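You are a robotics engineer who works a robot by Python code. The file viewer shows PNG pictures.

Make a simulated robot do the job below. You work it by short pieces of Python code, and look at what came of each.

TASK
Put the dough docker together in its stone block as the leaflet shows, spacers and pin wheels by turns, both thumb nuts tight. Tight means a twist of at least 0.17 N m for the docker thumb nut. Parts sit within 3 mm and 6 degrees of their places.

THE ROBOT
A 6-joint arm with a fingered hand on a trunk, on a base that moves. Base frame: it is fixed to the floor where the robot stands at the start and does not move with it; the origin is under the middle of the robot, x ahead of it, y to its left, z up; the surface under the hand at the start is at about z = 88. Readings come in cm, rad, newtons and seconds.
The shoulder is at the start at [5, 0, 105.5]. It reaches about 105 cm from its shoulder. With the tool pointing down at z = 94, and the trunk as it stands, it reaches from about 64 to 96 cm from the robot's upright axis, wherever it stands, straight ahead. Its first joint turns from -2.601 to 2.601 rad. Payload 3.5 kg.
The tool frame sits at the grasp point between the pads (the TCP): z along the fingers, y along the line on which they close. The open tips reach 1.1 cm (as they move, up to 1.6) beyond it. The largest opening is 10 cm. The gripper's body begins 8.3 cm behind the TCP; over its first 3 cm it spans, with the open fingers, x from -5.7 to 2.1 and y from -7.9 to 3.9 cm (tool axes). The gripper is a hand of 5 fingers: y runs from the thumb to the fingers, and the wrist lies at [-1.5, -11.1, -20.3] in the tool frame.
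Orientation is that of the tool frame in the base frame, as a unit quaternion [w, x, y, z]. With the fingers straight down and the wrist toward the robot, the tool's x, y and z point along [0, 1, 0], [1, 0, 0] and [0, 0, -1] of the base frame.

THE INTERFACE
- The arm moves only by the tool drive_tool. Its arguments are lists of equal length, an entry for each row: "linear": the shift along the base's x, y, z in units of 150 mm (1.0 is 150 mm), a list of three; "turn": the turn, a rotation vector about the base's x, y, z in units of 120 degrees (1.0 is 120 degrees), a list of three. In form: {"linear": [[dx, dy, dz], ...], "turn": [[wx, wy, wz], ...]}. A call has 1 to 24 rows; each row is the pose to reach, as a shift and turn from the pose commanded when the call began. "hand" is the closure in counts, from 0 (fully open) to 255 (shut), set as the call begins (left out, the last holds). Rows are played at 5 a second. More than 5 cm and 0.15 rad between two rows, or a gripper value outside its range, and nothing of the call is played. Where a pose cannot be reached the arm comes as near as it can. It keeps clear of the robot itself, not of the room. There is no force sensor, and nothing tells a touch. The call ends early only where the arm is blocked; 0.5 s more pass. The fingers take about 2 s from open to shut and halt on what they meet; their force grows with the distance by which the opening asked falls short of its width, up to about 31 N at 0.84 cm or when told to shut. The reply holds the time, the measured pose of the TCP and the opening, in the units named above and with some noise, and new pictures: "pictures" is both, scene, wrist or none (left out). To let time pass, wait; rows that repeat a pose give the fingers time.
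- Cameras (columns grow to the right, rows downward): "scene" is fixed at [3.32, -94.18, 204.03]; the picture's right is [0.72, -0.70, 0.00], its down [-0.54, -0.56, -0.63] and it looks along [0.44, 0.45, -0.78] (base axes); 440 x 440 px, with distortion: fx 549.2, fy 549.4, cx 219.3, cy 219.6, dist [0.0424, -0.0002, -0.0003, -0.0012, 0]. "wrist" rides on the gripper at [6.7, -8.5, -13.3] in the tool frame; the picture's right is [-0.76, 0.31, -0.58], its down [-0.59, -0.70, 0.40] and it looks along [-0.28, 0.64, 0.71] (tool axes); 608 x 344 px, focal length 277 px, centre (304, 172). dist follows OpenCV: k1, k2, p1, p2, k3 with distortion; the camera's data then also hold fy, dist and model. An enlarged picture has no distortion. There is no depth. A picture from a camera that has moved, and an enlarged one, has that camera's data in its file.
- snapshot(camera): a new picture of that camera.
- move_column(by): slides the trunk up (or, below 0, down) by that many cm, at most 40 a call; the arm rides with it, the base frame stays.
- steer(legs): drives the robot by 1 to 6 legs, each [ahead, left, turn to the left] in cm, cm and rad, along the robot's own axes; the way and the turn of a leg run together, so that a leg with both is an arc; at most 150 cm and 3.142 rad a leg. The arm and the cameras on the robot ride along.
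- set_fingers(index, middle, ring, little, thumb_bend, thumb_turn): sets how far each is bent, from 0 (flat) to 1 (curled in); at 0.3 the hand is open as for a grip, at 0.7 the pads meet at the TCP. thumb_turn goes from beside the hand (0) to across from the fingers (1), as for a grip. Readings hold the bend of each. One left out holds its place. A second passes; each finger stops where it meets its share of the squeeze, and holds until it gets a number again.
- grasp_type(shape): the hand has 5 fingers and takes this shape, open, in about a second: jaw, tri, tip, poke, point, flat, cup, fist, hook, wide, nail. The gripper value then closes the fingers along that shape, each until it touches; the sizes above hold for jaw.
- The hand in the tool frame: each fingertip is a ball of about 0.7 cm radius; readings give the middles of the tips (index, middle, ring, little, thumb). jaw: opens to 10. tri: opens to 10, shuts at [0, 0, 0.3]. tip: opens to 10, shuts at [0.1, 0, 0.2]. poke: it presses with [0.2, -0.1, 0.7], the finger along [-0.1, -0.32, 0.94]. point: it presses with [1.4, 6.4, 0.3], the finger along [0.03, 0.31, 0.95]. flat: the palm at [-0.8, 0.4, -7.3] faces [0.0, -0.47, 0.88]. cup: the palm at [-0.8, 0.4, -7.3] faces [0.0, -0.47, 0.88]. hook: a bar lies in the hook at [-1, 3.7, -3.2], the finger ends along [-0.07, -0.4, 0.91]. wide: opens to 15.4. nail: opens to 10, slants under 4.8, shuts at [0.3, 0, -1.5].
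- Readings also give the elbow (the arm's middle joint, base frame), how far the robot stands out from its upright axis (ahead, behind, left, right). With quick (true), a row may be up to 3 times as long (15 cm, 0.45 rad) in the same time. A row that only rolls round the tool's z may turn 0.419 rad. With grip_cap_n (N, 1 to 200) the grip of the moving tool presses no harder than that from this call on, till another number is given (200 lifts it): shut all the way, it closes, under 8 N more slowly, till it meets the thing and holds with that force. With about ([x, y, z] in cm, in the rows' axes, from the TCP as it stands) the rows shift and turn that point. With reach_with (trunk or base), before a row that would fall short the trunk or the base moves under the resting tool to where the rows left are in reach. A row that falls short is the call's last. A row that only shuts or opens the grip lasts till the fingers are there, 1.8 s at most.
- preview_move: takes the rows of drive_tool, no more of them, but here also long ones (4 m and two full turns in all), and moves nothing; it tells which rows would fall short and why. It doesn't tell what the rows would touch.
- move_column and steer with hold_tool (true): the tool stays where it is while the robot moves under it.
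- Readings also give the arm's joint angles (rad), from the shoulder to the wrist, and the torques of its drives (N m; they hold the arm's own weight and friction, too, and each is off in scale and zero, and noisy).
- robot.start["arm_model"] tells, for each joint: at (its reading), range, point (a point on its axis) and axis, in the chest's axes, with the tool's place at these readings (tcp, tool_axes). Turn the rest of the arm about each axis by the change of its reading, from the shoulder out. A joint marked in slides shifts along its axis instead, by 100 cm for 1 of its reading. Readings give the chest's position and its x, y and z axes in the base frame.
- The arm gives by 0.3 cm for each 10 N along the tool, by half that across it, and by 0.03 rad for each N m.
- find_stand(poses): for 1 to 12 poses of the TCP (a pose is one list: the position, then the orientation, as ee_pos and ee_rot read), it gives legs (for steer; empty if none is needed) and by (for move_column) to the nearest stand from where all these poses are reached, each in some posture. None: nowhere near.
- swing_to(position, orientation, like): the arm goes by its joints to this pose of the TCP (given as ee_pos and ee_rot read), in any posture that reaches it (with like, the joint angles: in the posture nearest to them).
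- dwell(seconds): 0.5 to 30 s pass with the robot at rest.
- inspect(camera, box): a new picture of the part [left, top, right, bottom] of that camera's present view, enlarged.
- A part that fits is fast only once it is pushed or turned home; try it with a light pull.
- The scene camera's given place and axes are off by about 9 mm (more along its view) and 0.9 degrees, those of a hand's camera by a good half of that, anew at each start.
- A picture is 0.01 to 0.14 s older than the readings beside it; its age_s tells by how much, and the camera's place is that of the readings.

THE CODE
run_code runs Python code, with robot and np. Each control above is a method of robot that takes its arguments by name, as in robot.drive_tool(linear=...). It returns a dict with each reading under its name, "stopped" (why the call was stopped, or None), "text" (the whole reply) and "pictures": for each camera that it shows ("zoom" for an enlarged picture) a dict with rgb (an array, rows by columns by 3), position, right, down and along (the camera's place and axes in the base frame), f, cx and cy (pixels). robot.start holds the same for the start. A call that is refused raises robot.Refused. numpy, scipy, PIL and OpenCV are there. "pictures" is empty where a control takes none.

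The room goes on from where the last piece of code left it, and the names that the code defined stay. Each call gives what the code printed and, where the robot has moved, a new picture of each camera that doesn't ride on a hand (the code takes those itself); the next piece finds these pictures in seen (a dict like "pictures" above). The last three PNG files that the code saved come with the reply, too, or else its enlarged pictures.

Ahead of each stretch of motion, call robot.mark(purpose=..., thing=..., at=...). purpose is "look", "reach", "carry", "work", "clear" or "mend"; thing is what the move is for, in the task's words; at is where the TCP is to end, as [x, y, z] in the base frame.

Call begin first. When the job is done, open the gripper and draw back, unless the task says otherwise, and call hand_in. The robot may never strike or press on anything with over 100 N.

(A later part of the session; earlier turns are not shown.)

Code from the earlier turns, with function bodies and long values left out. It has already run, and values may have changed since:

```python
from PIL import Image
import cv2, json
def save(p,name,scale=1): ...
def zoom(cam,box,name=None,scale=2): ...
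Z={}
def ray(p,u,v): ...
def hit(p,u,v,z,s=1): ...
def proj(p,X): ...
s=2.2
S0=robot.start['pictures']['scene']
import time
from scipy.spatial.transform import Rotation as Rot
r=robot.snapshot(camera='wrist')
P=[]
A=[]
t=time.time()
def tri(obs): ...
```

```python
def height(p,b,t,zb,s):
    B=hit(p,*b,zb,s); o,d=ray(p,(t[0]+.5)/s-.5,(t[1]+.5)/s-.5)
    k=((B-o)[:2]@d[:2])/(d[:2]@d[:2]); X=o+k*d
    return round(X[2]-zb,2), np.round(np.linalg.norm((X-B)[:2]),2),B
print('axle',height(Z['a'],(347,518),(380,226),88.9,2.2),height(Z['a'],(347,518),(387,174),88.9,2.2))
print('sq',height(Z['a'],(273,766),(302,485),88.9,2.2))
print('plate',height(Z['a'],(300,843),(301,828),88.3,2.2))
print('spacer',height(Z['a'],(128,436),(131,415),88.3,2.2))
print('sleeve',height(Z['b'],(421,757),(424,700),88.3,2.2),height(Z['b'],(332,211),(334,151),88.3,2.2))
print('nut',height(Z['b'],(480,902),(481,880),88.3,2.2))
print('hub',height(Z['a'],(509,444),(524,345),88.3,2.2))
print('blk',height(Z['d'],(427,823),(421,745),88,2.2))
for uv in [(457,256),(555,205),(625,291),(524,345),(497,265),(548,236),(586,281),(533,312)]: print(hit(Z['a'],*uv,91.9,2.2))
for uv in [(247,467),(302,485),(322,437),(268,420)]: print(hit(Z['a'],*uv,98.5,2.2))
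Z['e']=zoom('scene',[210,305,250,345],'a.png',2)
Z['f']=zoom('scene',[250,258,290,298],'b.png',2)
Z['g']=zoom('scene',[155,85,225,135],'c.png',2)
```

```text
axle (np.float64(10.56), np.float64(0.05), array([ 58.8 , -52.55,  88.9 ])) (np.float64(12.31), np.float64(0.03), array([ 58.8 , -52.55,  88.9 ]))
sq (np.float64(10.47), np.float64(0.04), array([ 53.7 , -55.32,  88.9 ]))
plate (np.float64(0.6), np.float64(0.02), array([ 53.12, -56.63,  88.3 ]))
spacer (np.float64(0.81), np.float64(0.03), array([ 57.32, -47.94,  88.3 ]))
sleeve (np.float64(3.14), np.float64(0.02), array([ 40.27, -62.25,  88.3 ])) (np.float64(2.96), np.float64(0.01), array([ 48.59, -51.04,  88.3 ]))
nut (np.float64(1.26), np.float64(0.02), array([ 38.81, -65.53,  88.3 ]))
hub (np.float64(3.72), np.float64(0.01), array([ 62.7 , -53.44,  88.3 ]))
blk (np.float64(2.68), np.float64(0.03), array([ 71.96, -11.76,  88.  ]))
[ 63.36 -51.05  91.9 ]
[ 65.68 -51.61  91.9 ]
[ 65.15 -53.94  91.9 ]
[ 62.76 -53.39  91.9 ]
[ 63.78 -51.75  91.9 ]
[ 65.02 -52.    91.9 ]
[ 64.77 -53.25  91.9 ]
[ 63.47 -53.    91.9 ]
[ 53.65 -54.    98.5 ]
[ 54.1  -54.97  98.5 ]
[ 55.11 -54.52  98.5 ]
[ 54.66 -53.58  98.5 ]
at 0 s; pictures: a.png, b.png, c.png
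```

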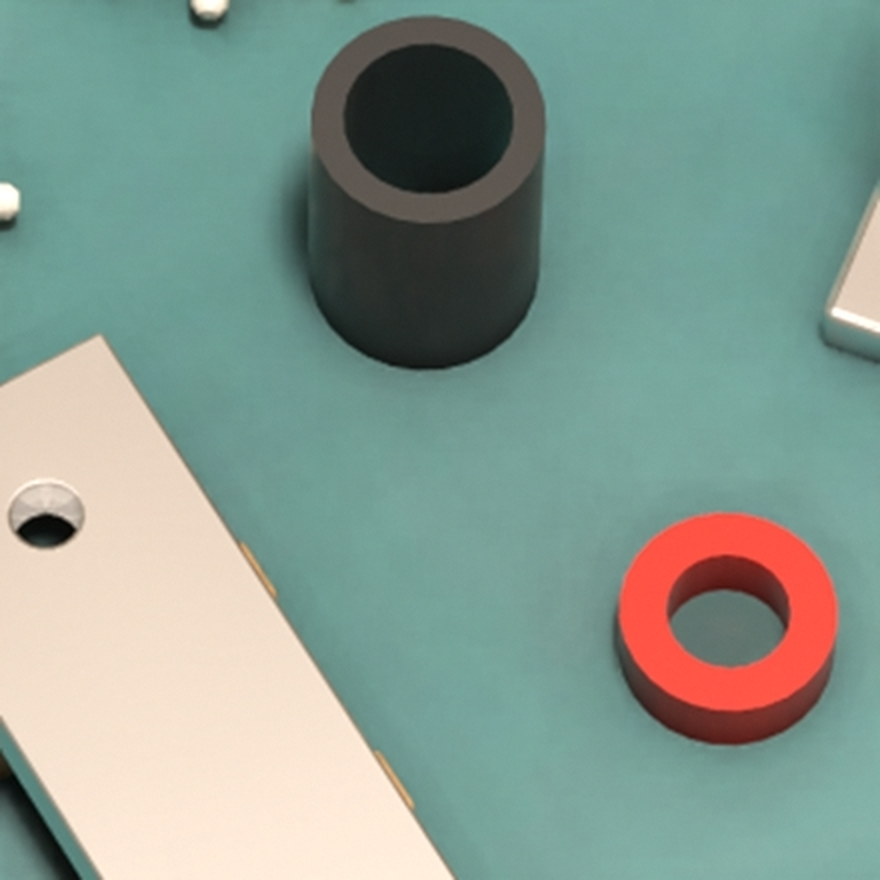

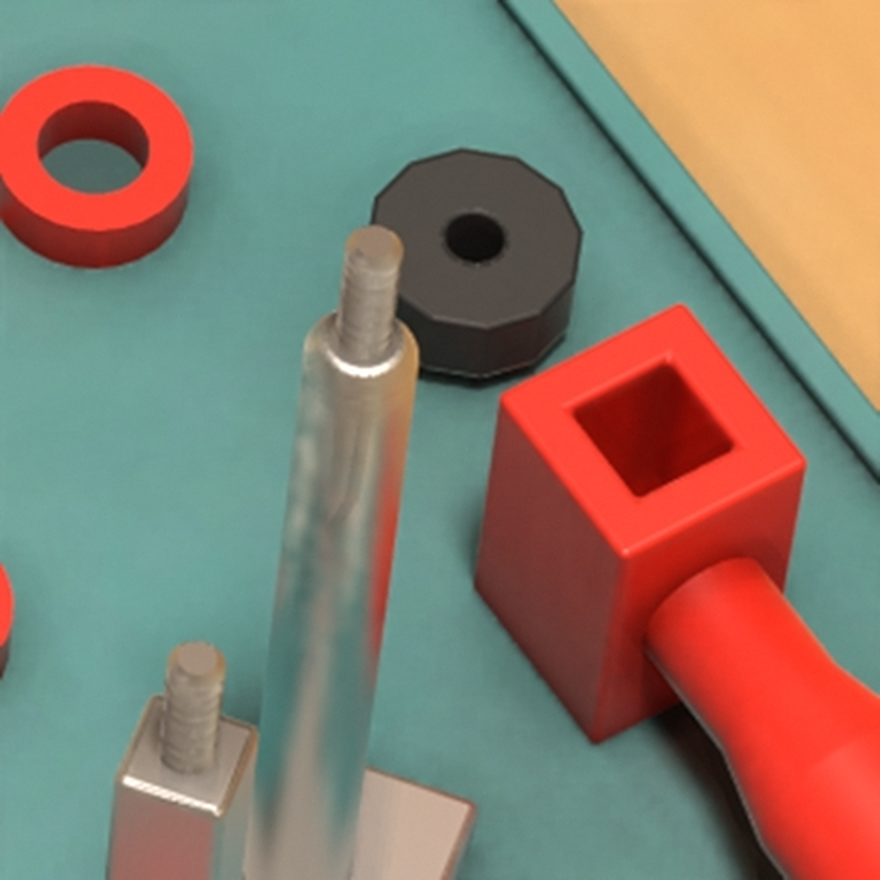

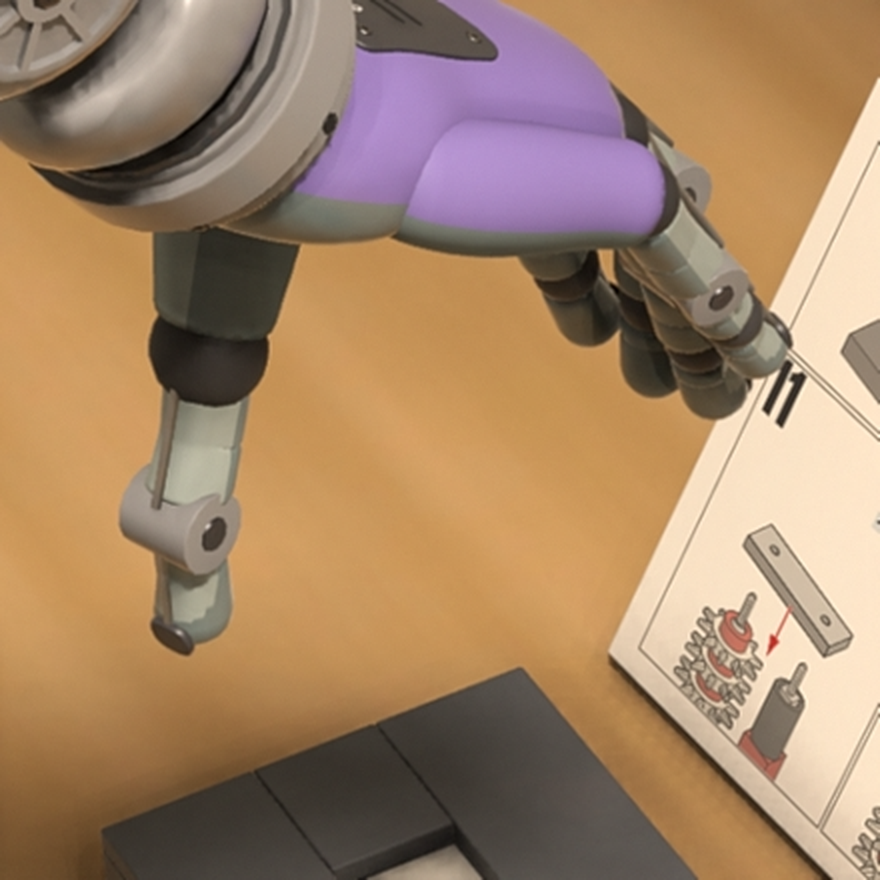

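```python
def Rh(deg):
    a=np.radians(deg); return Rot.from_matrix(np.array([[-np.sin(a),np.cos(a),0],[np.cos(a),np.sin(a),0],[0,0,-1]]).T)
def quat2R(q): return Rot.from_quat([q[1],q[2],q[3],q[0]])
CMD={'p':np.array([73.05,-13.45,116.08]),'R':Rh(0)}
LOG=[]; last=dict(robot.start)
def show(r,full=False):
    global last
    last=r
    e=np.array(r['ee_pos'])-CMD['p']; w=(quat2R(r['ee_rot'])*CMD['R'].inv()).as_rotvec()
    LOG.append((CMD['p'].copy(),CMD['R'],{k:v for k,v in r.items() if k not in('pictures',)}))
    print('t',r['clock'],'pos',r['ee_pos'],'err',e,'rot(deg)',np.degrees(w),'w',r['gripper_width'],'stopped',r['stopped'])
    if full or r['stopped']: print(r['text'])
def plan(wps,vmax=4.2,wmax=0.13,blend=0.0,acc=2.2,start=None):
    # wps: list of (pos, Rotation[, vmax for that leg]); returns rows of absolute poses on a rounded, eased path
    p0,R0=start if start else (CMD['p'],CMD['R'])
    P=[np.array(p0,float)];Rs=[R0];V=[]
    for w in wps:
        P.append(np.array(w[0],float)); Rs.append(w[1] if w[1] is not None else Rs[-1]); V.append(w[2] if len(w)>2 else vmax)
    pts=[];vs=[]
    for i in range(len(V)):
        rv=(Rs[i+1]*Rs[i].inv()).as_rotvec(); L=max(np.linalg.norm(P[i+1]-P[i]),np.linalg.norm(rv)*V[i]/wmax,1e-3)
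        n=max(2,int(np.ceil(L/0.05)))
        for t in np.arange(n)/n:
            pts.append(np.r_[P[i]+t*(P[i+1]-P[i]),(Rot.from_rotvec(rv*t)*Rs[i]*R0.inv()).as_rotvec(),L/n]); vs.append(V[i])
    pts.append(np.r_[P[-1],(Rs[-1]*R0.inv()).as_rotvec(),0]); vs.append(V[-1])
    pts=np.array(pts); vs=np.array(vs,float); ds=pts[:,6]; X=pts[:,:6].copy(); N=len(X)
    if blend>0:
        k=int(blend/0.05); C=np.vstack([np.zeros(6),np.cumsum(pts[:,:6],0)])
        for i in range(N):
            m=min(k,i,N-1-i); X[i]=(C[i+m+1]-C[i-m])/(2*m+1)
    v=vs.copy(); v[0]=min(v[0],0.8); v[-1]=min(v[-1],0.5)
    for i in range(1,N): v[i]=min(v[i],np.sqrt(v[i-1]**2+2*acc*ds[i-1]))
    for i in range(N-2,-1,-1): v[i]=min(v[i],np.sqrt(v[i+1]**2+2*acc*ds[i]))
    T=np.r_[0,np.cumsum(ds[:-1]/((v[:-1]+v[1:])/2))]; n=max(1,int(np.ceil(T[-1]-1e-6)))
    ts=np.arange(1,n+1)/n*T[-1]
    Y=np.stack([np.interp(ts,T,X[:,j]) for j in range(6)],1)
    return [(y[:3],Rot.from_rotvec(y[3:])*R0) for y in Y]
def rel(rows):
    return dict(linear=[((p-CMD['p'])/15).tolist() for p,R in rows],turn=[((R*CMD['R'].inv()).as_rotvec()/np.radians(120)).tolist() for p,R in rows])
def play(rows,full=False,**kw):
    for i in range(0,len(rows),24):
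        part=rows[i:i+24]
        r=robot.drive_tool(**rel(part),**kw)
        CMD['p'],CMD['R']=np.array(part[-1][0]),part[-1][1]
        show(r,full)
        if r['stopped']: raise RuntimeError('stopped')
    return r
def go(wps,vmax=4.2,blend=0.0,full=False,wmax=0.13,**kw): return play(plan(wps,vmax=vmax,blend=blend,wmax=wmax),full=full,**kw)
def prev(rows): print(robot.preview_move(**rel(rows))['text'])
VIEW={}
VIEW['v0']=dict(r=robot.start,cmd=(CMD['p'].copy(),CMD['R']),full=robot.snapshot(camera='wrist')['pictures']['wrist'],tiles=[],stiles=[])
def tiles(name,boxes=None):
    V=VIEW[name]
    if boxes is None: boxes=[[x,y,x+152,y+86] for y in (0,86,172,258) for x in (0,152,304)]
    for b in boxes: V['tiles'].append(zoom('wrist',b))
tiles('v0'); tiles('v0',[[456,0,608,86]])
# scene mosaic at 6x, before anything moves
SC0=[zoom('scene',[x,y,x+73,y+73]) for y in range(10,380,60) for x in range(127,368,60)]
print(len(SC0))
prev([(np.array([57.5,-53.6,112]),Rh(23.5)),(np.array([57.5,-53.6,97]),Rh(23.5)),(np.array([57.5,-53.6,105]),Rh(23.5)),(np.array([79.5,-5,105]),Rh(76)),(np.array([79.5,-5,99]),Rh(76))])
robot.mark(purpose='reach',thing='docker frame',at=[57.5,-53.6,98])
r=robot.grasp_type(shape='tri'); show(r,True)
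r=go([([57.0,-53.6,112],Rh(23.5))],full=True)
def grab(name,boxes=None):
    VIEW[name]=dict(r=last,cmd=(CMD['p'].copy(),CMD['R']),full=robot.snapshot(camera='wrist')['pictures']['wrist'],tiles=[],stiles=[]); tiles(name,boxes); return VIEW[name]
V=grab('v1'); save(V['full'],'a.png',2)
```

```text
Traceback (most recent call last):
  File "code8", line 59, in <module>
    SC0=[zoom('scene',[x,y,x+73,y+73]) for y in range(10,380,60) for x in range(127,368,60)]
         ~~~~^^^^^^^^^^^^^^^^^^^^^^^^^
  File "code2", line 3, in zoom
    p=robot.inspect(camera=cam,box=box)['pictures']['zoom']
      ~~~~~~~~~~~~~^^^^^^^^^^^^^^^^^^^^
Refused: 443 is not a number from 0 to 440
at 0 s; pictures: 074_zoom.png, 075_zoom.png, 076_zoom.png
```

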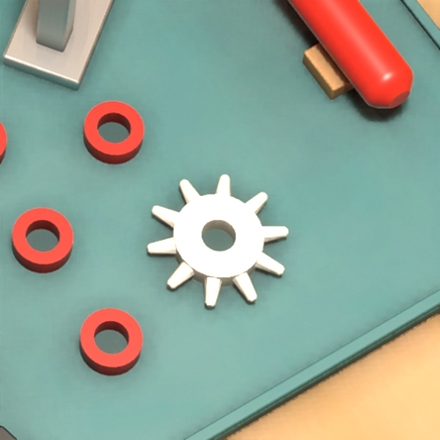

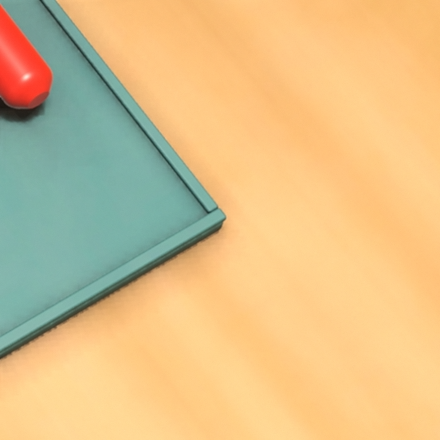

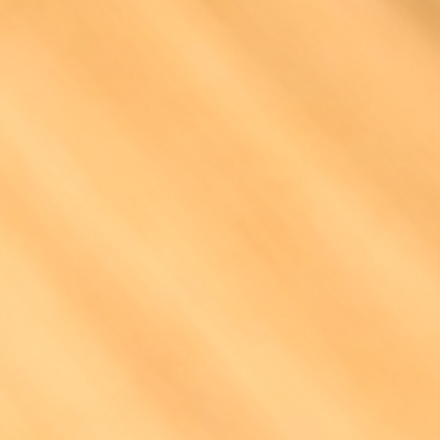

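```python
def stitch(T):
    f=T[0]['f']; 
    ext=np.array([[(-t['cx'])/t['f'],(-t['cy'])/t['f'],(t['rgb'].shape[1]-1-t['cx'])/t['f'],(t['rgb'].shape[0]-1-t['cy'])/t['f']] for t in T])
    x0,y0=ext[:,:2].min(0); x1,y1=ext[:,2:].max(0)
    W,H=int((x1-x0)*f)+1,int((y1-y0)*f)+1; cx,cy=-x0*f,-y0*f
    acc=np.zeros((H,W,3),np.float32); wt=np.zeros((H,W),np.float32)
    for t in T:
        k=f/t['f']; M=np.array([[k,0,cx-k*t['cx']],[0,k,cy-k*t['cy']]]); h,w=t['rgb'].shape[:2]
        m=np.minimum.outer(np.minimum(np.arange(h)+1,h-np.arange(h)),np.minimum(np.arange(w)+1,w-np.arange(w))).clip(0,30).astype(np.float32)
        a=cv2.warpAffine(t['rgb'].astype(np.float32),M,(W,H),flags=cv2.INTER_CUBIC,borderMode=cv2.BORDER_REPLICATE); b=cv2.warpAffine(m,M,(W,H))
        acc+=a*b[...,None]; wt+=b
    q={k:T[0][k] for k in('position','right','down','along')}; q.update(f=f,cx=cx,cy=cy,rgb=(acc/np.maximum(wt,1e-6)[...,None]).clip(0,255).astype(np.uint8)); return q
def mosaic(cam,box,k=6):
    W,H=(440,440) if cam=='scene' else (608,344); w,h=int(W/k),int(H/k)
    xs=np.linspace(box[0],max(box[0],box[2]-w),max(1,int(np.ceil((box[2]-box[0]-w)/(w*0.88)))+1)); ys=np.linspace(box[1],max(box[1],box[3]-h),max(1,int(np.ceil((box[3]-box[1]-h)/(h*0.88)))+1))
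    return stitch([zoom(cam,[int(x),int(y),int(x)+w,int(y)+h]) for y in ys for x in xs])
SC0=mosaic('scene',[140,25,360,425]); print(SC0['rgb'].shape,SC0['f'],SC0['cx'],SC0['cy'])
VIEW={}
def grab(name,box=[0,0,460,344],k=4,sbox=None):
    VIEW[name]=dict(r=last,cmd=(CMD['p'].copy(),CMD['R']),w=mosaic('wrist',box,k))
    if sbox: VIEW[name]['s']=mosaic('scene',sbox)
    return VIEW[name]
V=grab('v0'); V['s']=SC0
prev([(np.array([57.5,-53.6,112]),Rh(23.5)),(np.array([57.5,-53.6,97]),Rh(23.5)),(np.array([57.5,-53.6,105]),Rh(23.5)),(np.array([79.5,-5,105]),Rh(76)),(np.array([79.5,-5,99]),Rh(76))])
robot.mark(purpose='reach',thing='docker frame',at=[57.5,-53.6,98])
r=robot.grasp_type(shape='tri'); show(r,True)
r=go([([57.0,-53.6,112],Rh(23.5))],full=True)
V=grab('v1',sbox=[160,140,340,340]); save(V['w'],'a.png',0.7); save(V['s'],'b.png')
```

```text
(2407, 1327, 3) 3318.7 478.7530923476475 1170.8
would fall short: row 1, 2, 3, 4, 5 (row 1: the arm would meet the robot's body; short by 8.7 cm and 0.087 rad; the last pose is in reach with the trunk moved by 15.0 cm; with reach_with the robot looks for a place from which the rows are in reach)
fingertips at the last pose, as now bent (base frame): [[80.2, 0.4, 99.1], [81.9, 0.2, 98.7], [83.6, -0.2, 99.1], [84.9, -0.9, 101.2], [78.1, -10.7, 98.8]]
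t 0.9 pos [73.11, -13.42, 116.06] err [ 0.06  0.03 -0.02] rot(deg) [0.   0.16 0.08] w 9.99 stopped None
clock: 0.9
ee_pos: [73.11, -13.42, 116.06]
ee_rot: [-0.001, 0.707, 0.708, -0.001]
gripper_width: 9.99
shape: tri
bend: [0.31, 0.3, 0.9, 0.92, 0.29, 0.98]
fingertips: [[0.84, 5.49, 0.03], [-0.92, 5.71, 0.4], [-2.49, -1.53, -3.61], [-3.51, -1.36, -4.19], [-0.08, -5.83, 0.28]]
joint angles: [0.258, 2.054, 0.0, 0.185, 0.155, -1.428, -0.23]
joint torques: [0.01, 15.81, -0.26, 10.22, 0.67, 0.47, -0.13]
elbow: [53.07, -12.57, 131.89]
trunk travel left (down, up): [-55.0, 16.0]
robot x, y, heading: [0.25, 0.12, -0.002]
stands out: [80.2, 31.0, 31.0, 31.0]
chest position: [0.07, 0.03, 105.42]
chest axes: [[1.0, 0.0, -0.0008], [0.0, 1.0, -0.0003], [0.0008, 0.0003, 1.0]]
t 3.6 pos [60.18, -45.44, 112.7] err [3.18 8.16 0.7 ] rot(deg) [ 0.19 -0.13 -4.79] w 9.99 stopped None
clock: 3.6
ee_pos: [60.18, -45.44, 112.7]
ee_rot: [0.0, 0.583, 0.813, 0.002]
gripper_width: 9.99
shape: tri
bend: [0.31, 0.3, 0.94, 0.95, 0.29, 0.98]
fingertips: [[0.84, 5.49, 0.03], [-0.92, 5.71, 0.4], [-2.42, -1.65, -4.12], [-3.42, -1.58, -4.76], [-0.08, -5.83, 0.28]]
joint angles: [0.841, 1.958, 0.0, 0.251, 0.592, -1.653, -1.023]
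joint torques: [-0.34, 17.62, -0.05, 7.66, 1.12, 0.11, -0.04]
elbow: [43.98, -43.39, 129.36]
out of reach, approached as far as the arm can: row 10 (row 10: the arm would meet the robot's body; short by 3.9 cm and 0.035 rad)
joints allow a turn about the tool's z of: [2.618, 0.0]
trunk travel left (down, up): [-55.0, 16.0]
robot x, y, heading: [0.25, 0.12, -0.002]
stands out: [67.5, 31.0, 31.0, 56.4]
chest position: [0.05, -0.06, 105.4]
chest axes: [[1.0, -0.0001, -0.0005], [0.0001, 1.0, 0.0005], [0.0005, -0.0005, 1.0]]
at 4 s; pictures: scene, a.png, b.png
```

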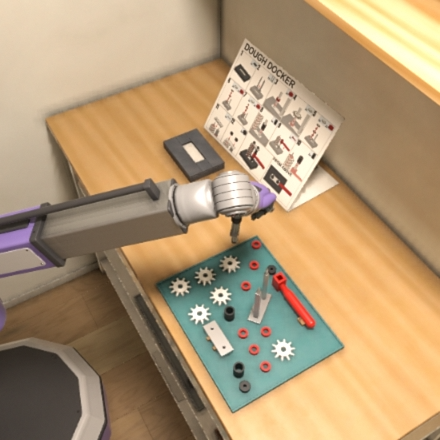

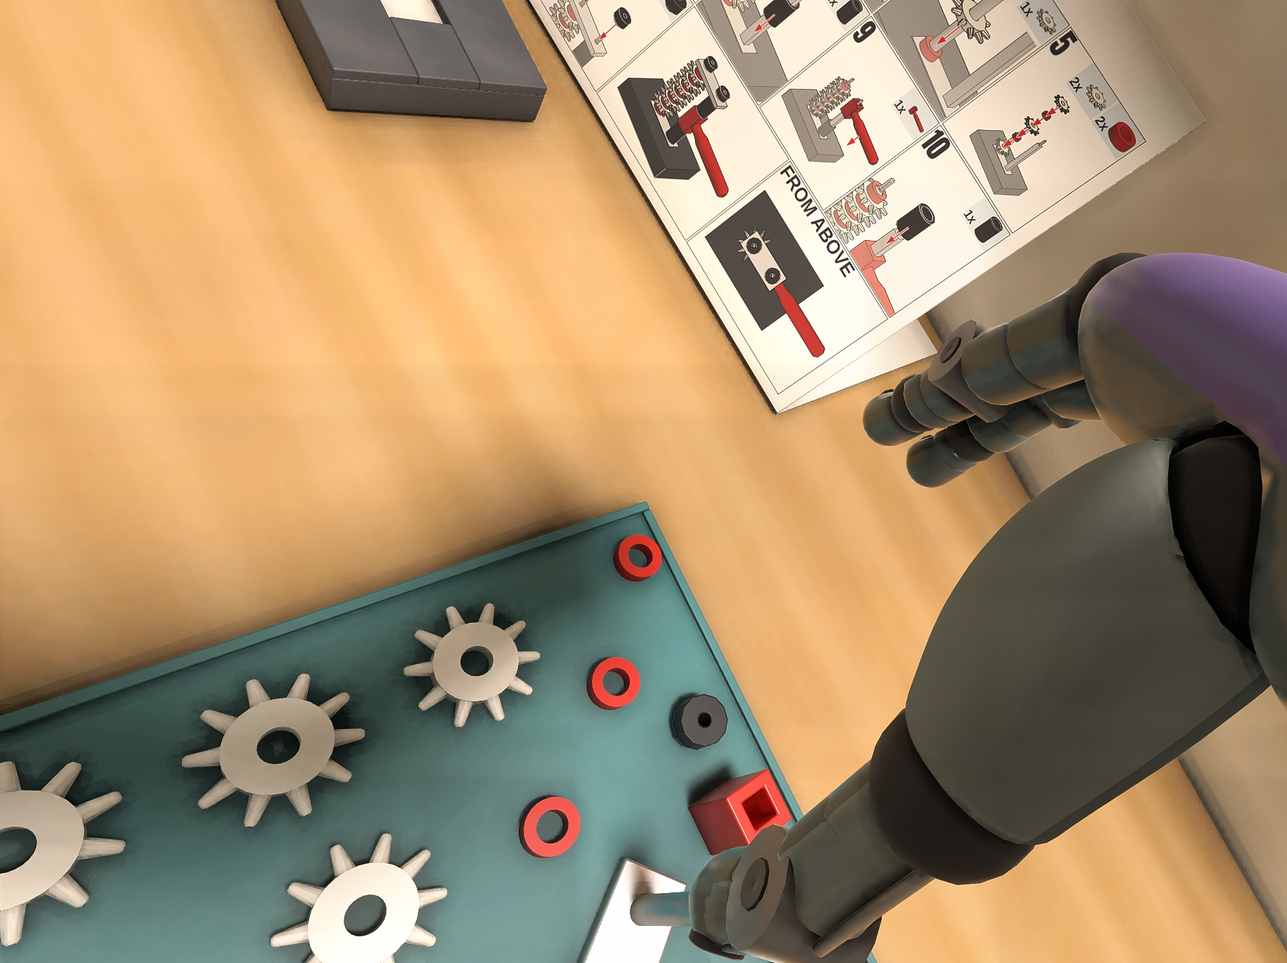

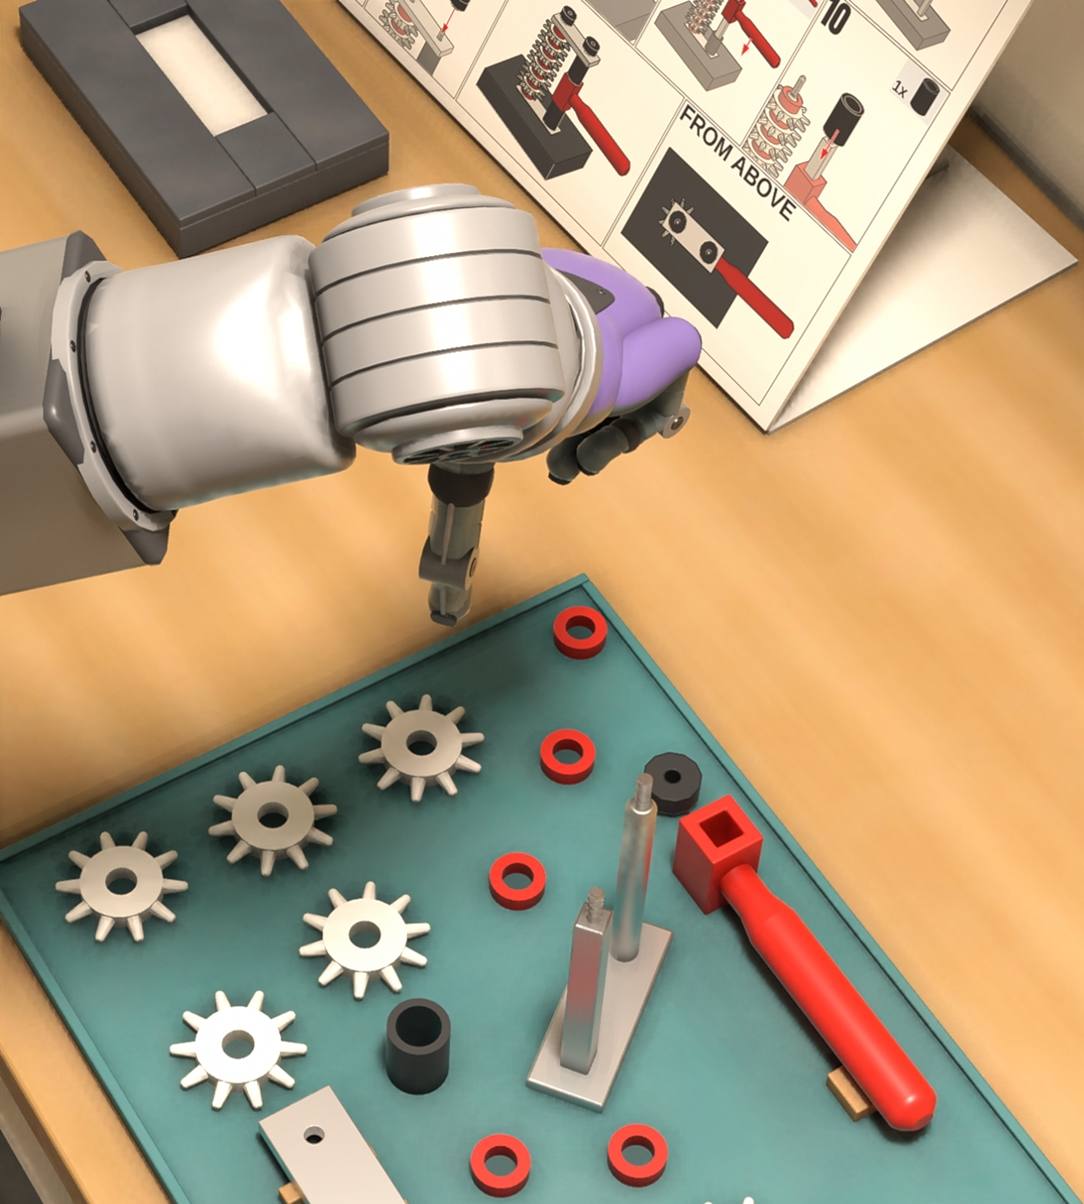

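```python
from scipy.optimize import least_squares
from scipy.ndimage import map_coordinates, gaussian_filter, gaussian_filter1d
CMD['p']=np.array(last['ee_pos']); CMD['R']=quat2R(last['ee_rot'])
CAL={'w':np.zeros(6),'s':np.zeros(6)}
def camM(p):
    M=np.array([p['right'],p['down'],p['along']],float).T; u,s,vt=np.linalg.svd(M); return u@vt
def corr(p,kind,cal=None,d=None):
    c=CAL[kind] if cal is None else cal
    M=camM(p); pos=np.array(p['position'])+M@c[:3]; M=M@Rot.from_rotvec(c[3:]).as_matrix()
    if d is not None: 
        Q=Rot.from_rotvec(d[3:]).as_matrix(); piv=d[6:9] if len(d)>6 else pos
        pos=piv+Q@(pos-piv)+d[:3]; M=Q@M
    q=dict(p); q.update(position=pos,right=M[:,0],down=M[:,1],along=M[:,2]); return q
def samp(img,uv): return map_coordinates(img,[uv[...,1],uv[...,0]],order=1,mode='nearest')
def fit_circle(p,c,R,sign,img=None,win=0.18,iters=3,fixR=False,ang=None,minG=0.25):
    # sign=+1: brighter outside; works in the horizontal plane through c
    if img is None: img=p['rgb'][...,0].astype(float)
    c=np.array(c,float); a=np.linspace(0,2*np.pi,90,endpoint=False) if ang is None else np.radians(ang)
    D=np.stack([np.cos(a),np.sin(a),0*a],1)
    for it in range(iters):
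        t=np.linspace(-win,win,41); X=c+D[:,None]*(R+t)[None,:,None]
        uv=proj(p,X); I=samp(img,uv); G=gaussian_filter1d(I,1.5,axis=1,order=1,mode='nearest')*sign
        k=G[:,2:-2].argmax(1)+2; g=G[np.arange(len(a)),k]; gm,gp=G[np.arange(len(a)),k-1],G[np.arange(len(a)),k+1]
        sub=np.clip(0.5*(gm-gp)/np.minimum(gm-2*g+gp,-1e-9),-1,1); rr=R+t[k]+sub*(t[1]-t[0])
        H,W=img.shape; ins=(uv[...,0].min(1)>1)&(uv[...,0].max(1)<W-2)&(uv[...,1].min(1)>1)&(uv[...,1].max(1)<H-2)
        ok=(g>minG*np.median(g))&ins; E=c+D*rr[:,None]
        if ok.sum()<8: return None
        f=lambda x: np.linalg.norm(E[ok,:2]-x[:2],axis=1)-(R if fixR else x[2])
        s=least_squares(f,[c[0],c[1],R],loss='cauchy',f_scale=0.015); c[:2]=s.x[:2]; R=R if fixR else s.x[2]; win=max(0.08,win*0.65)
    res=f(s.x); return dict(c=c,R=R,uv=proj(p,c),inl=float((abs(res)<0.03).sum()/len(a)),rms=float(np.median(abs(res))),E=E[ok])
def circ(c,R,n=60):
    a=np.linspace(0,2*np.pi,n); return np.array(c)+R*np.stack([np.cos(a),np.sin(a),0*a],1)
def draw(p,lines,name,crop=None,scale=1,cols=[(0,255,0),(255,255,0),(0,255,255),(255,0,255)],gamma=1):
    im=p['rgb']; x0=y0=0
    if crop is not None:
        x0,y0,x1,y1=[int(v) for v in crop]; x0=max(x0,0); y0=max(y0,0); im=im[y0:y1,x0:x1]
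    if gamma!=1: im=(255*(im/255.)**gamma).astype(np.uint8)
    im=cv2.resize(np.ascontiguousarray(im),None,fx=scale,fy=scale,interpolation=cv2.INTER_CUBIC)
    for i,L in enumerate(lines):
        uv=((proj(p,np.atleast_2d(L))-[x0,y0]+.5)*scale-.5)
        if len(uv)==1: cv2.drawMarker(im,tuple(int(round(v)) for v in uv[0]),cols[i%len(cols)],cv2.MARKER_CROSS,9,1)
        else: cv2.polylines(im,[(uv*16).round().astype(np.int32)],False,cols[i%len(cols)],1,cv2.LINE_AA,4)
    if name: Image.fromarray(im).save(name)
    return im
ring0={'sp1':[69.03,-40.36,89.2],'sp2':[64,-44.44,89.2],'sp3':[58.09,-47.23,89.2],'sp4':[48.47,-55.62,89.2],'sp5':[52.55,-59,89.2],'sp6':[47.36,-60.15,89.2],'sp7':[46.26,-64.65,89.2],
'w1':[46.49,-36.07,89],'w2':[53.08,-38.01,89],'w3':[60.04,-39.74,89],'w4':[51.84,-44.74,89],'w5':[44.8,-44.83,89],'w6':[52.17,-64.67,89]}
OBS=[]  # (view, kind, point, uv, weight)
L=[]
def ringfit(p,n,c):
    a=fit_circle(p,c,0.65,+1,win=0.25); b=fit_circle(p,a['c'],1.15 if n[0]=='s' else 1.68,-1,win=0.1)
    return a,b
for n,c in ring0.items():
    a,b=ringfit(SC0,n,c); print(n,a['c'],round(a['R'],3),a['inl'],b['c'],round(b['R'],3),b['inl'])
    OBS.append(('v0','s',n,(a['uv']+b['uv'])/2 if n[0]=='s' else a['uv'],1)); L+=[circ(a['c'],a['R']),circ(b['c'],b['R'])]
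draw(SC0,L,'a.png',crop=[80,1250,1100,2250])
p=VIEW['v1']['w']; L=[]
for n,uv in {'sp1':(640,555),'sp2':(615,682),'sp3':(552,826),'w2':(279,745),'w3':(477,661),'w4':(365,914)}.items():
    c=hit(p,*uv,ring0[n][2],0.7); a,b=ringfit(p,n,c); print(n,a['c'],round(a['R'],3),a['inl'],b['c'],round(b['R'],3),b['inl'])
    OBS.append(('v1','w',n,(a['uv']+b['uv'])/2 if n[0]=='s' else a['uv'],1)); L+=[circ(a['c'],a['R']),circ(b['c'],b['R'])]
draw(p,L,'b.png',crop=[0,700,1200,1400])
```

```text
sp1 [ 69.05 -40.4   89.2 ] 0.633 1.0 [ 69.06 -40.39  89.2 ] 1.151 1.0
sp2 [ 63.99 -44.45  89.2 ] 0.635 1.0 [ 64.   -44.44  89.2 ] 1.155 1.0
sp3 [ 58.1  -47.24  89.2 ] 0.636 1.0 [ 58.1  -47.24  89.2 ] 1.155 1.0
sp4 [ 48.49 -55.63  89.2 ] 0.636 1.0 [ 48.49 -55.63  89.2 ] 1.153 1.0
sp5 [ 52.56 -58.99  89.2 ] 0.637 1.0 [ 52.56 -58.98  89.2 ] 1.151 1.0
sp6 [ 47.37 -60.16  89.2 ] 0.637 1.0 [ 47.37 -60.16  89.2 ] 1.154 1.0
sp7 [ 46.25 -64.69  89.2 ] 0.638 1.0 [ 46.25 -64.68  89.2 ] 1.155 1.0
w1 [ 46.48 -36.07  89.  ] 0.635 1.0 [ 46.49 -36.07  89.  ] 1.692 0.7888888888888889
w2 [ 53.08 -38.04  89.  ] 0.638 1.0 [ 53.08 -38.04  89.  ] 1.693 0.7555555555555555
w3 [ 60.03 -39.78  89.  ] 0.639 1.0 [ 60.03 -39.78  89.  ] 1.695 0.8
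w4 [ 51.82 -44.78  89.  ] 0.637 1.0 [ 51.82 -44.78  89.  ] 1.695 0.7444444444444445
w5 [ 44.79 -44.86  89.  ] 0.639 1.0 [ 44.79 -44.86  89.  ] 1.692 0.7333333333333333
w6 [ 52.18 -64.68  89.  ] 0.635 1.0 [ 52.18 -64.68  89.  ] 1.697 0.7
sp1 [ 70.5  -40.58  89.2 ] 0.659 1.0 [ 70.51 -40.58  89.2 ] 1.175 0.9888888888888889
sp2 [ 65.27 -44.68  89.2 ] 0.66 1.0 [ 65.27 -44.68  89.2 ] 1.177 1.0
sp3 [ 59.18 -47.48  89.2 ] 0.662 1.0 [ 59.18 -47.48  89.2 ] 1.172 1.0
w2 [ 54.08 -38.07  89.  ] 0.667 0.9222222222222223 [ 54.08 -38.07  89.  ] 1.737 0.9111111111111111
w3 [ 61.21 -39.93  89.  ] 0.667 1.0 [ 61.21 -39.92  89.  ] 1.735 0.8444444444444444
w4 [ 52.69 -44.98  89.  ] 0.667 1.0 [ 52.69 -44.98  89.  ] 1.739 0.6777777777777778
at 4 s; pictures: a.png, b.png
```

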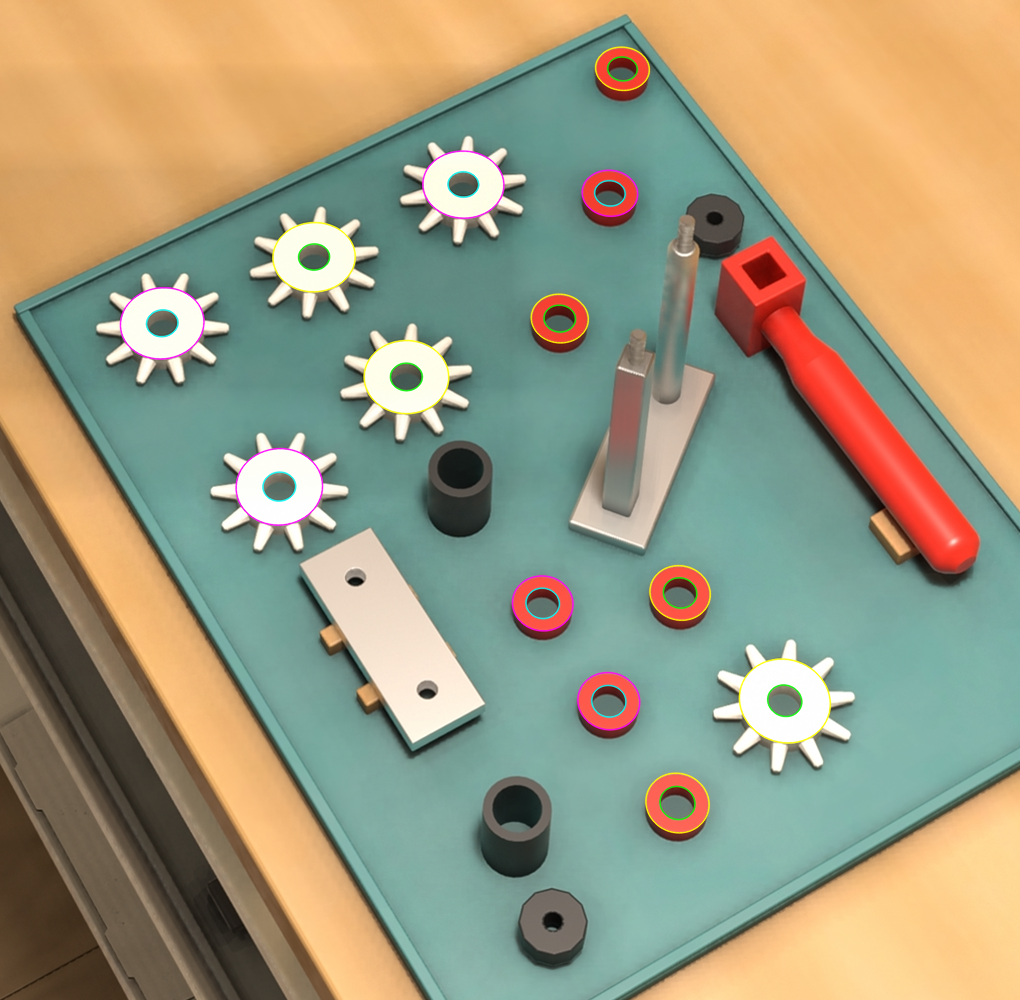

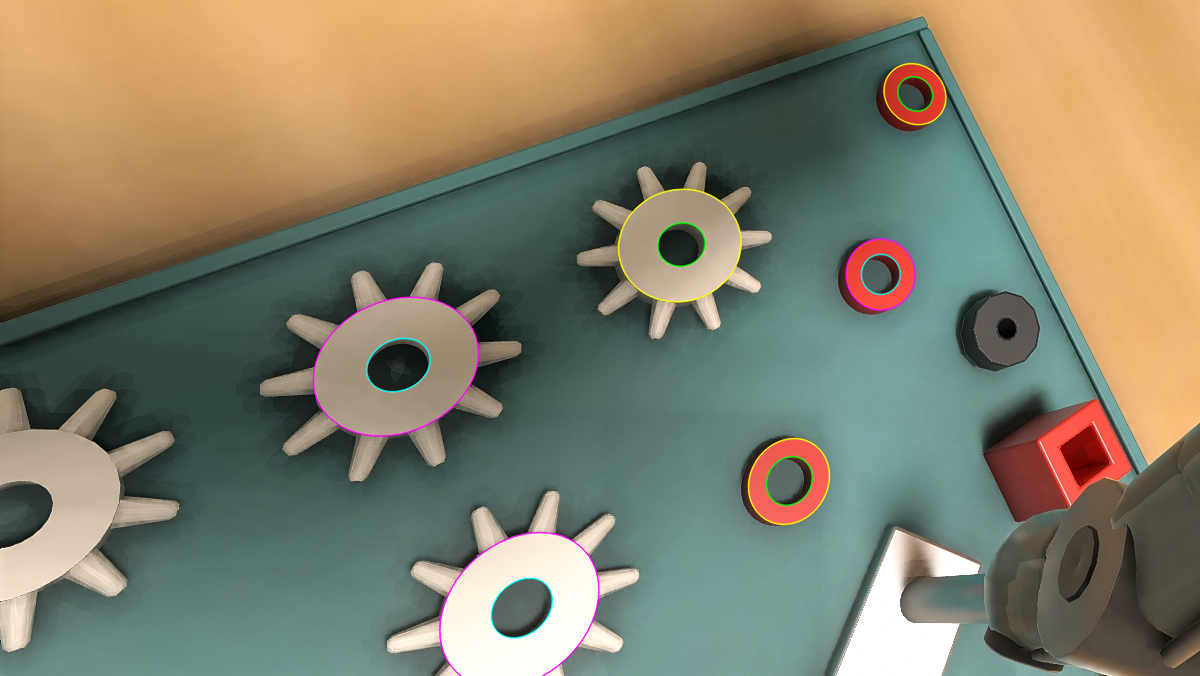

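```python
def gray(p): return cv2.cvtColor(p['rgb'],cv2.COLOR_RGB2GRAY)
sift=cv2.SIFT_create(6000)
gS=gray(SC0); mS=np.zeros_like(gS)
poly=np.array([(207,126),(246,43),(340,119),(289,206)],float); polyZ=np.array([proj(SC0,hit(S0,*q,88)) for q in poly]); cv2.fillPoly(mS,[polyZ.astype(np.int32)],255)
kS,dS=sift.detectAndCompute(gS,mS)
LF=cv2.goodFeaturesToTrack(gS,90,0.05,45,mask=mS,blockSize=7)[:,0]
def leafmatch(name):
    p=VIEW[name]['w']; g=gray(p); k,d=sift.detectAndCompute(g,None)
    m=[a for a,b in cv2.BFMatcher().knnMatch(dS,d,k=2) if a.distance<0.8*b.distance]
    A=np.float32([kS[a.queryIdx].pt for a in m]); B=np.float32([k[a.trainIdx].pt for a in m])
    H,inl=cv2.findHomography(A,B,cv2.RANSAC,3); print(name,len(m),inl.sum())
    for it in range(2):
        wimg=cv2.warpPerspective(g,H,gS.shape[::-1],flags=cv2.INTER_LINEAR|cv2.WARP_INVERSE_MAP); out=[]
        for i,(x,y) in enumerate(LF.astype(int)):
            T=gS[y-18:y+19,x-18:x+19]; Wn=wimg[y-26:y+27,x-26:x+27]
            if Wn.shape!=(53,53) or Wn.min()==0: continue
            c=cv2.matchTemplate(Wn,T,cv2.TM_CCOEFF_NORMED); j,k2=np.unravel_index(c.argmax(),c.shape)
            if c.max()<0.88 or min(j,k2)==0 or max(j,k2)==16: continue
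            sx=0.5*(c[j,k2-1]-c[j,k2+1])/(c[j,k2-1]-2*c[j,k2]+c[j,k2+1]); sy=0.5*(c[j-1,k2]-c[j+1,k2])/(c[j-1,k2]-2*c[j,k2]+c[j+1,k2])
            q=cv2.perspectiveTransform(np.array([[[x+k2-8+sx,y+j-8+sy]]],float),H)[0,0]; out.append((i,q))
        H,inl=cv2.findHomography(np.float32([LF[i].astype(int) for i,q in out]),np.float32([q for i,q in out]),cv2.RANSAC,1.5)
    out=[o for o,k in zip(out,inl.ravel()) if k]; print(len(out)); return out
used=set()
for nm in('v0','v1'):
    for i,q in leafmatch(nm): OBS.append((nm,'w','L%d'%i,q,0.7)); used.add(i)
for i in used: OBS.append(('v0','s','L%d'%i,LF[i].astype(int).astype(float),0.7))
def fit_poly(p,C,img=None,win=0.25,signs=None,iters=2,span=(0.12,0.88),use=None):
    if img is None: img=gray(p).astype(float)
    C=np.array(C,float); n=len(C); EE=[]
    for it in range(iters):
        lines=[]; EE=[]
        for i in range(n):
            a,b=C[i],C[(i+1)%n]; t=(b-a)/np.linalg.norm(b-a); nr=np.array([t[1],-t[0],0]); 
            if nr@(a-C.mean(0))<0: nr=-nr
            if use is not None and not use[i]: lines.append((nr,nr@a)); continue
            ss=np.linspace(*span,40); w=np.linspace(-win,win,41); X=a+(b-a)*ss[:,None,None]+nr*w[None,:,None]
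            I=samp(img,proj(p,X)); G=gaussian_filter1d(I,1.5,axis=1,order=1,mode='nearest'); G=abs(G) if signs is None or signs[i]==0 else G*signs[i]
            k=G[:,2:-2].argmax(1)+2; ii=np.arange(40); g,gm,gp=G[ii,k],G[ii,k-1],G[ii,k+1]; off=w[k]+np.clip(0.5*(gm-gp)/np.minimum(gm-2*g+gp,-1e-9),-1,1)*(w[1]-w[0])
            s=least_squares(lambda x:x[0]+x[1]*(ss-.5)-off,[np.median(off),0],loss='cauchy',f_scale=0.015).x
            a2=a+nr*(s[0]-.5*s[1]); b2=b+nr*(s[0]+.5*s[1]); t=(b2-a2)/np.linalg.norm(b2-a2); nr=np.array([t[1],-t[0],0]); lines.append((nr,nr@a2))
        C=np.array([np.r_[np.linalg.solve([lines[i-1][0][:2],lines[i][0][:2]],[lines[i-1][1],lines[i][1]]),C[i,2]] for i in range(n)]); win*=0.6
    return C
def sides(C): return np.array([np.linalg.norm(C[(i+1)%len(C)]-C[i]) for i in range(len(C))]), np.array([np.degrees(np.arctan2(*(C[(i+1)%len(C)]-C[i])[1::-1])) for i in range(len(C))])
Cs=[hit(Z['d'],*q,90.6,2.2) for q in [(99,318),(501,161),(841,569),(421,745)]]
Cw=[hit(Z['w'],*q,90.6,2) for q in [(279,211),(613,49),(932,391),(692,622)]]
Cs=fit_poly(SC0,Cs,win=0.15); Cw=fit_poly(VIEW['v0']['w'],Cw,win=0.15); print(sides(Cs),sides(Cw))
for i in range(4): OBS.append(('v0','s','B%d'%i,proj(SC0,Cs[i]),0.4)); OBS.append(('v0','w','B%d'%i,proj(VIEW['v0']['w'],Cw[i]),0.4))
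p=VIEW['v1']['w']; OBS.append(('v1','w','B3',np.array([332,69])/0.7,0.2)); OBS.append(('v1','w','B2',np.array([546,88])/0.7,0.2))
PT={}; DV={}
def BA(sp=0.04,sr=0.0015,verbose=True):
    from scipy.sparse import lil_matrix
    names=sorted({o[2] for o in OBS}); 
    for n in names:
        ob=[(corr(VIEW[v][k],k),*uv,1) for v,k,m,uv,w in OBS if m==n]
        if n not in PT: PT[n]=tri(ob)[0] if len(ob)>1 else hit(ob[0][0],*ob[0][1:3],89.3)
    vs=sorted({o[0] for o in OBS if o[1]=='w'}); ni={n:i for i,n in enumerate(names)}; vi={v:i for i,v in enumerate(vs)}
    grp={}
    for v,k,n,uv,w in OBS: grp.setdefault((v,k),[]).append((ni[n],*uv,w))
    grp={k:np.array(g) for k,g in grp.items()}
    sI=[ni[n] for n in names if n[:2]=='sp' and len(n)==3]; wI=[ni[n] for n in names if n[0]=='w' and len(n)==2]; bI=[ni[n] for n in names if n[0]=='B']
    def f(x):
        cw,cs=x[:6],x[6:12]; D=x[12:12+6*len(vs)].reshape(-1,6); X=x[12+6*len(vs):].reshape(-1,3); out=[]
        for (v,k),g in grp.items():
            q=corr(VIEW[v][k],k,cw if k=='w' else cs,np.r_[D[vi[v]],VIEW[v]['r']['ee_pos']] if k=='w' else None)
            out.append(((proj(q,X[g[:,0].astype(int)])-g[:,1:3])*g[:,3:4]/0.4).ravel())
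        out+= [cw/np.r_[[.35]*3,[.006]*3],cs/np.r_[.7,.7,1.2,[.011]*3],(D/np.r_[[sp]*3,[sr]*3]).ravel()]
        for I,s_ in((sI,.01),(wI,.01),(bI,.03)): out.append((X[I,2]-X[I,2].mean())/s_)
        out.append([(X[sI,2].mean()-X[wI,2].mean()-0.25)/0.1])
        for fn in EXTRA: out.append(fn(cw,cs))
        return np.concatenate(out)
    x0=np.r_[CAL['w'],CAL['s'],np.concatenate([DV.get(v,np.zeros(6)) for v in vs]),np.concatenate([PT[n] for n in names])]
    s=least_squares(f,x0,loss='soft_l1',f_scale=2,x_scale='jac',max_nfev=40); x=s.x
    CAL['w'],CAL['s']=x[:6],x[6:12]
    for v in vs: DV[v]=x[12+6*vi[v]:18+6*vi[v]]
    for n in names: PT[n]=x[12+6*len(vs)+3*ni[n]:][:3]
    C=np.linalg.inv(s.jac.T@s.jac); sd=np.sqrt(np.diag(C))
    print('rms',np.sqrt(np.mean(s.fun**2)),'w',CAL['w'][:3],np.degrees(CAL['w'][3:]),'+-',sd[:3],np.degrees(sd[3:6]),'\ns',CAL['s'][:3],np.degrees(CAL['s'][3:]))
    if verbose:
        for v in vs: print(v,DV[v][:3],np.degrees(DV[v][3:]))
        for n in names:
            if n[0]!='L': print(n,PT[n],sd[12+6*len(vs)+3*ni[n]:][:3])
EXTRA=[]
BA()
def tips(r): return np.array(r['ee_pos'])+quat2R(r['ee_rot']).apply(r['fingertips'])
def balls(p,P,R=0.7):
    L=[]
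    for c in P:
        d=c-p['position']; d/=np.linalg.norm(d); u=np.cross(d,[0,0,1.]); u/=np.linalg.norm(u); v=np.cross(d,u); a=np.linspace(0,2*np.pi,40)
        L.append(c+R*(np.cos(a)[:,None]*u+np.sin(a)[:,None]*v))
    return L
q=corr(SC0,'s'); T=tips(VIEW['v0']['r']); uv=proj(q,T); draw(q,balls(q,T),'a.png',crop=[*(uv.min(0)-90),*(uv.max(0)+60)],scale=2,gamma=0.7)
q=corr(VIEW['v1']['w'],'w'); T=tips(VIEW['v1']['r']); draw(q,balls(q,T),'b.png',crop=[900,400,1600,1380],gamma=0.6)
```

```text
v0 445 192
46
v1 722 405
39
(array([11.45, 16.83, 11.45, 16.82]), array([ -14.04, -103.78,  165.91,   76.2 ])) (array([11.72, 17.22, 11.7 , 17.24]), array([ -14.54, -104.41,  165.57,   75.65]))
Traceback (most recent call last):
  File "code11", line 84, in <module>
    BA()
    ~~^^
  File "code11", line 73, in BA
    s=least_squares(f,x0,loss='soft_l1',f_scale=2,x_scale='jac',max_nfev=40); x=s.x
  File "code11", line 65, in f
    q=corr(VIEW[v][k],k,cw if k=='w' else cs,np.r_[D[vi[v]],VIEW[v]['r']['ee_pos']] if k=='w' else None)
  File "code10", line 12, in corr
    Q=Rot.from_rotvec(d[3:]).as_matrix(); piv=d[6:9] if len(d)>6 else pos
      ~~~~~~~~~~~~~~~^^^^^^^
ValueError: Expected `rot_vec` to have shape (3,) or (N, 3), got (6,)
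at 4 s; pictures: none, as the robot has not moved
```

```python
def corr(p,kind,cal=None,d=None):
    c=CAL[kind] if cal is None else cal
    M=camM(p); pos=np.array(p['position'])+M@c[:3]; M=M@Rot.from_rotvec(c[3:]).as_matrix()
    if d is not None: 
        Q=Rot.from_rotvec(d[3:6]).as_matrix(); piv=d[6:9] if len(d)>6 else pos
        pos=piv+Q@(pos-piv)+d[:3]; M=Q@M
    q=dict(p); q.update(position=pos,right=M[:,0],down=M[:,1],along=M[:,2]); return q
BA()
def tips(r): return np.array(r['ee_pos'])+quat2R(r['ee_rot']).apply(r['fingertips'])
def balls(p,P,R=0.7):
    L=[]
    for c in P:
        d=c-p['position']; d/=np.linalg.norm(d); u=np.cross(d,[0,0,1.]); u/=np.linalg.norm(u); v=np.cross(d,u); a=np.linspace(0,2*np.pi,40)
        L.append(c+R*(np.cos(a)[:,None]*u+np.sin(a)[:,None]*v))
    return L
q=corr(SC0,'s'); T=tips(VIEW['v0']['r']); uv=proj(q,T); draw(q,balls(q,T),'a.png',crop=[*(uv.min(0)-90),*(uv.max(0)+60)],scale=2,gamma=0.7)
q=corr(VIEW['v1']['w'],'w'); T=tips(VIEW['v1']['r']); draw(q,balls(q,T),'b.png',crop=[900,400,1600,1380],gamma=0.6)
```

```text
rms 3.784053230100397 w [-0.04  0.13 -0.73] [-0.17 -0.01  0.  ] +- [0.33 0.33 0.5 ] [0.24 0.26 0.25] 
s [ 0.14 -0.14 -0.52] [0.18 0.07 0.04]
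v0 [-0.65 -0.11 -0.06] [-0.34  0.61 -0.1 ]
v1 [-0.12  0.12  0.08] [ 0.06 -0.04 -0.16]
B0 [76.54  4.44 91.55] [0.51 0.44 0.49]
B1 [87.55  1.51 91.57] [0.51 0.45 0.49]
B2 [ 83.41 -14.78  91.59] [0.46 0.42 0.49]
B3 [ 72.35 -11.93  91.58] [0.46 0.41 0.48]
sp1 [ 69.83 -40.55  89.52] [0.43 0.39 0.53]
sp2 [ 64.58 -44.63  89.53] [0.43 0.39 0.53]
sp3 [ 58.45 -47.43  89.53] [0.43 0.39 0.53]
sp4 [ 48.91 -55.61  89.52] [0.44 0.39 0.53]
sp5 [ 53.   -58.98  89.52] [0.43 0.4  0.53]
sp6 [ 47.78 -60.15  89.52] [0.44 0.4  0.53]
sp7 [ 46.65 -64.69  89.52] [0.45 0.41 0.53]
w1 [ 46.98 -35.92  89.22] [0.45 0.39 0.54]
w2 [ 53.39 -37.97  89.23] [0.44 0.38 0.54]
w3 [ 60.56 -39.84  89.23] [0.43 0.38 0.54]
w4 [ 51.96 -44.93  89.23] [0.44 0.38 0.54]
w5 [ 45.26 -44.75  89.22] [0.45 0.38 0.54]
w6 [ 52.64 -64.67  89.22] [0.44 0.41 0.54]
at 4 s; pictures: a.png, b.png
```

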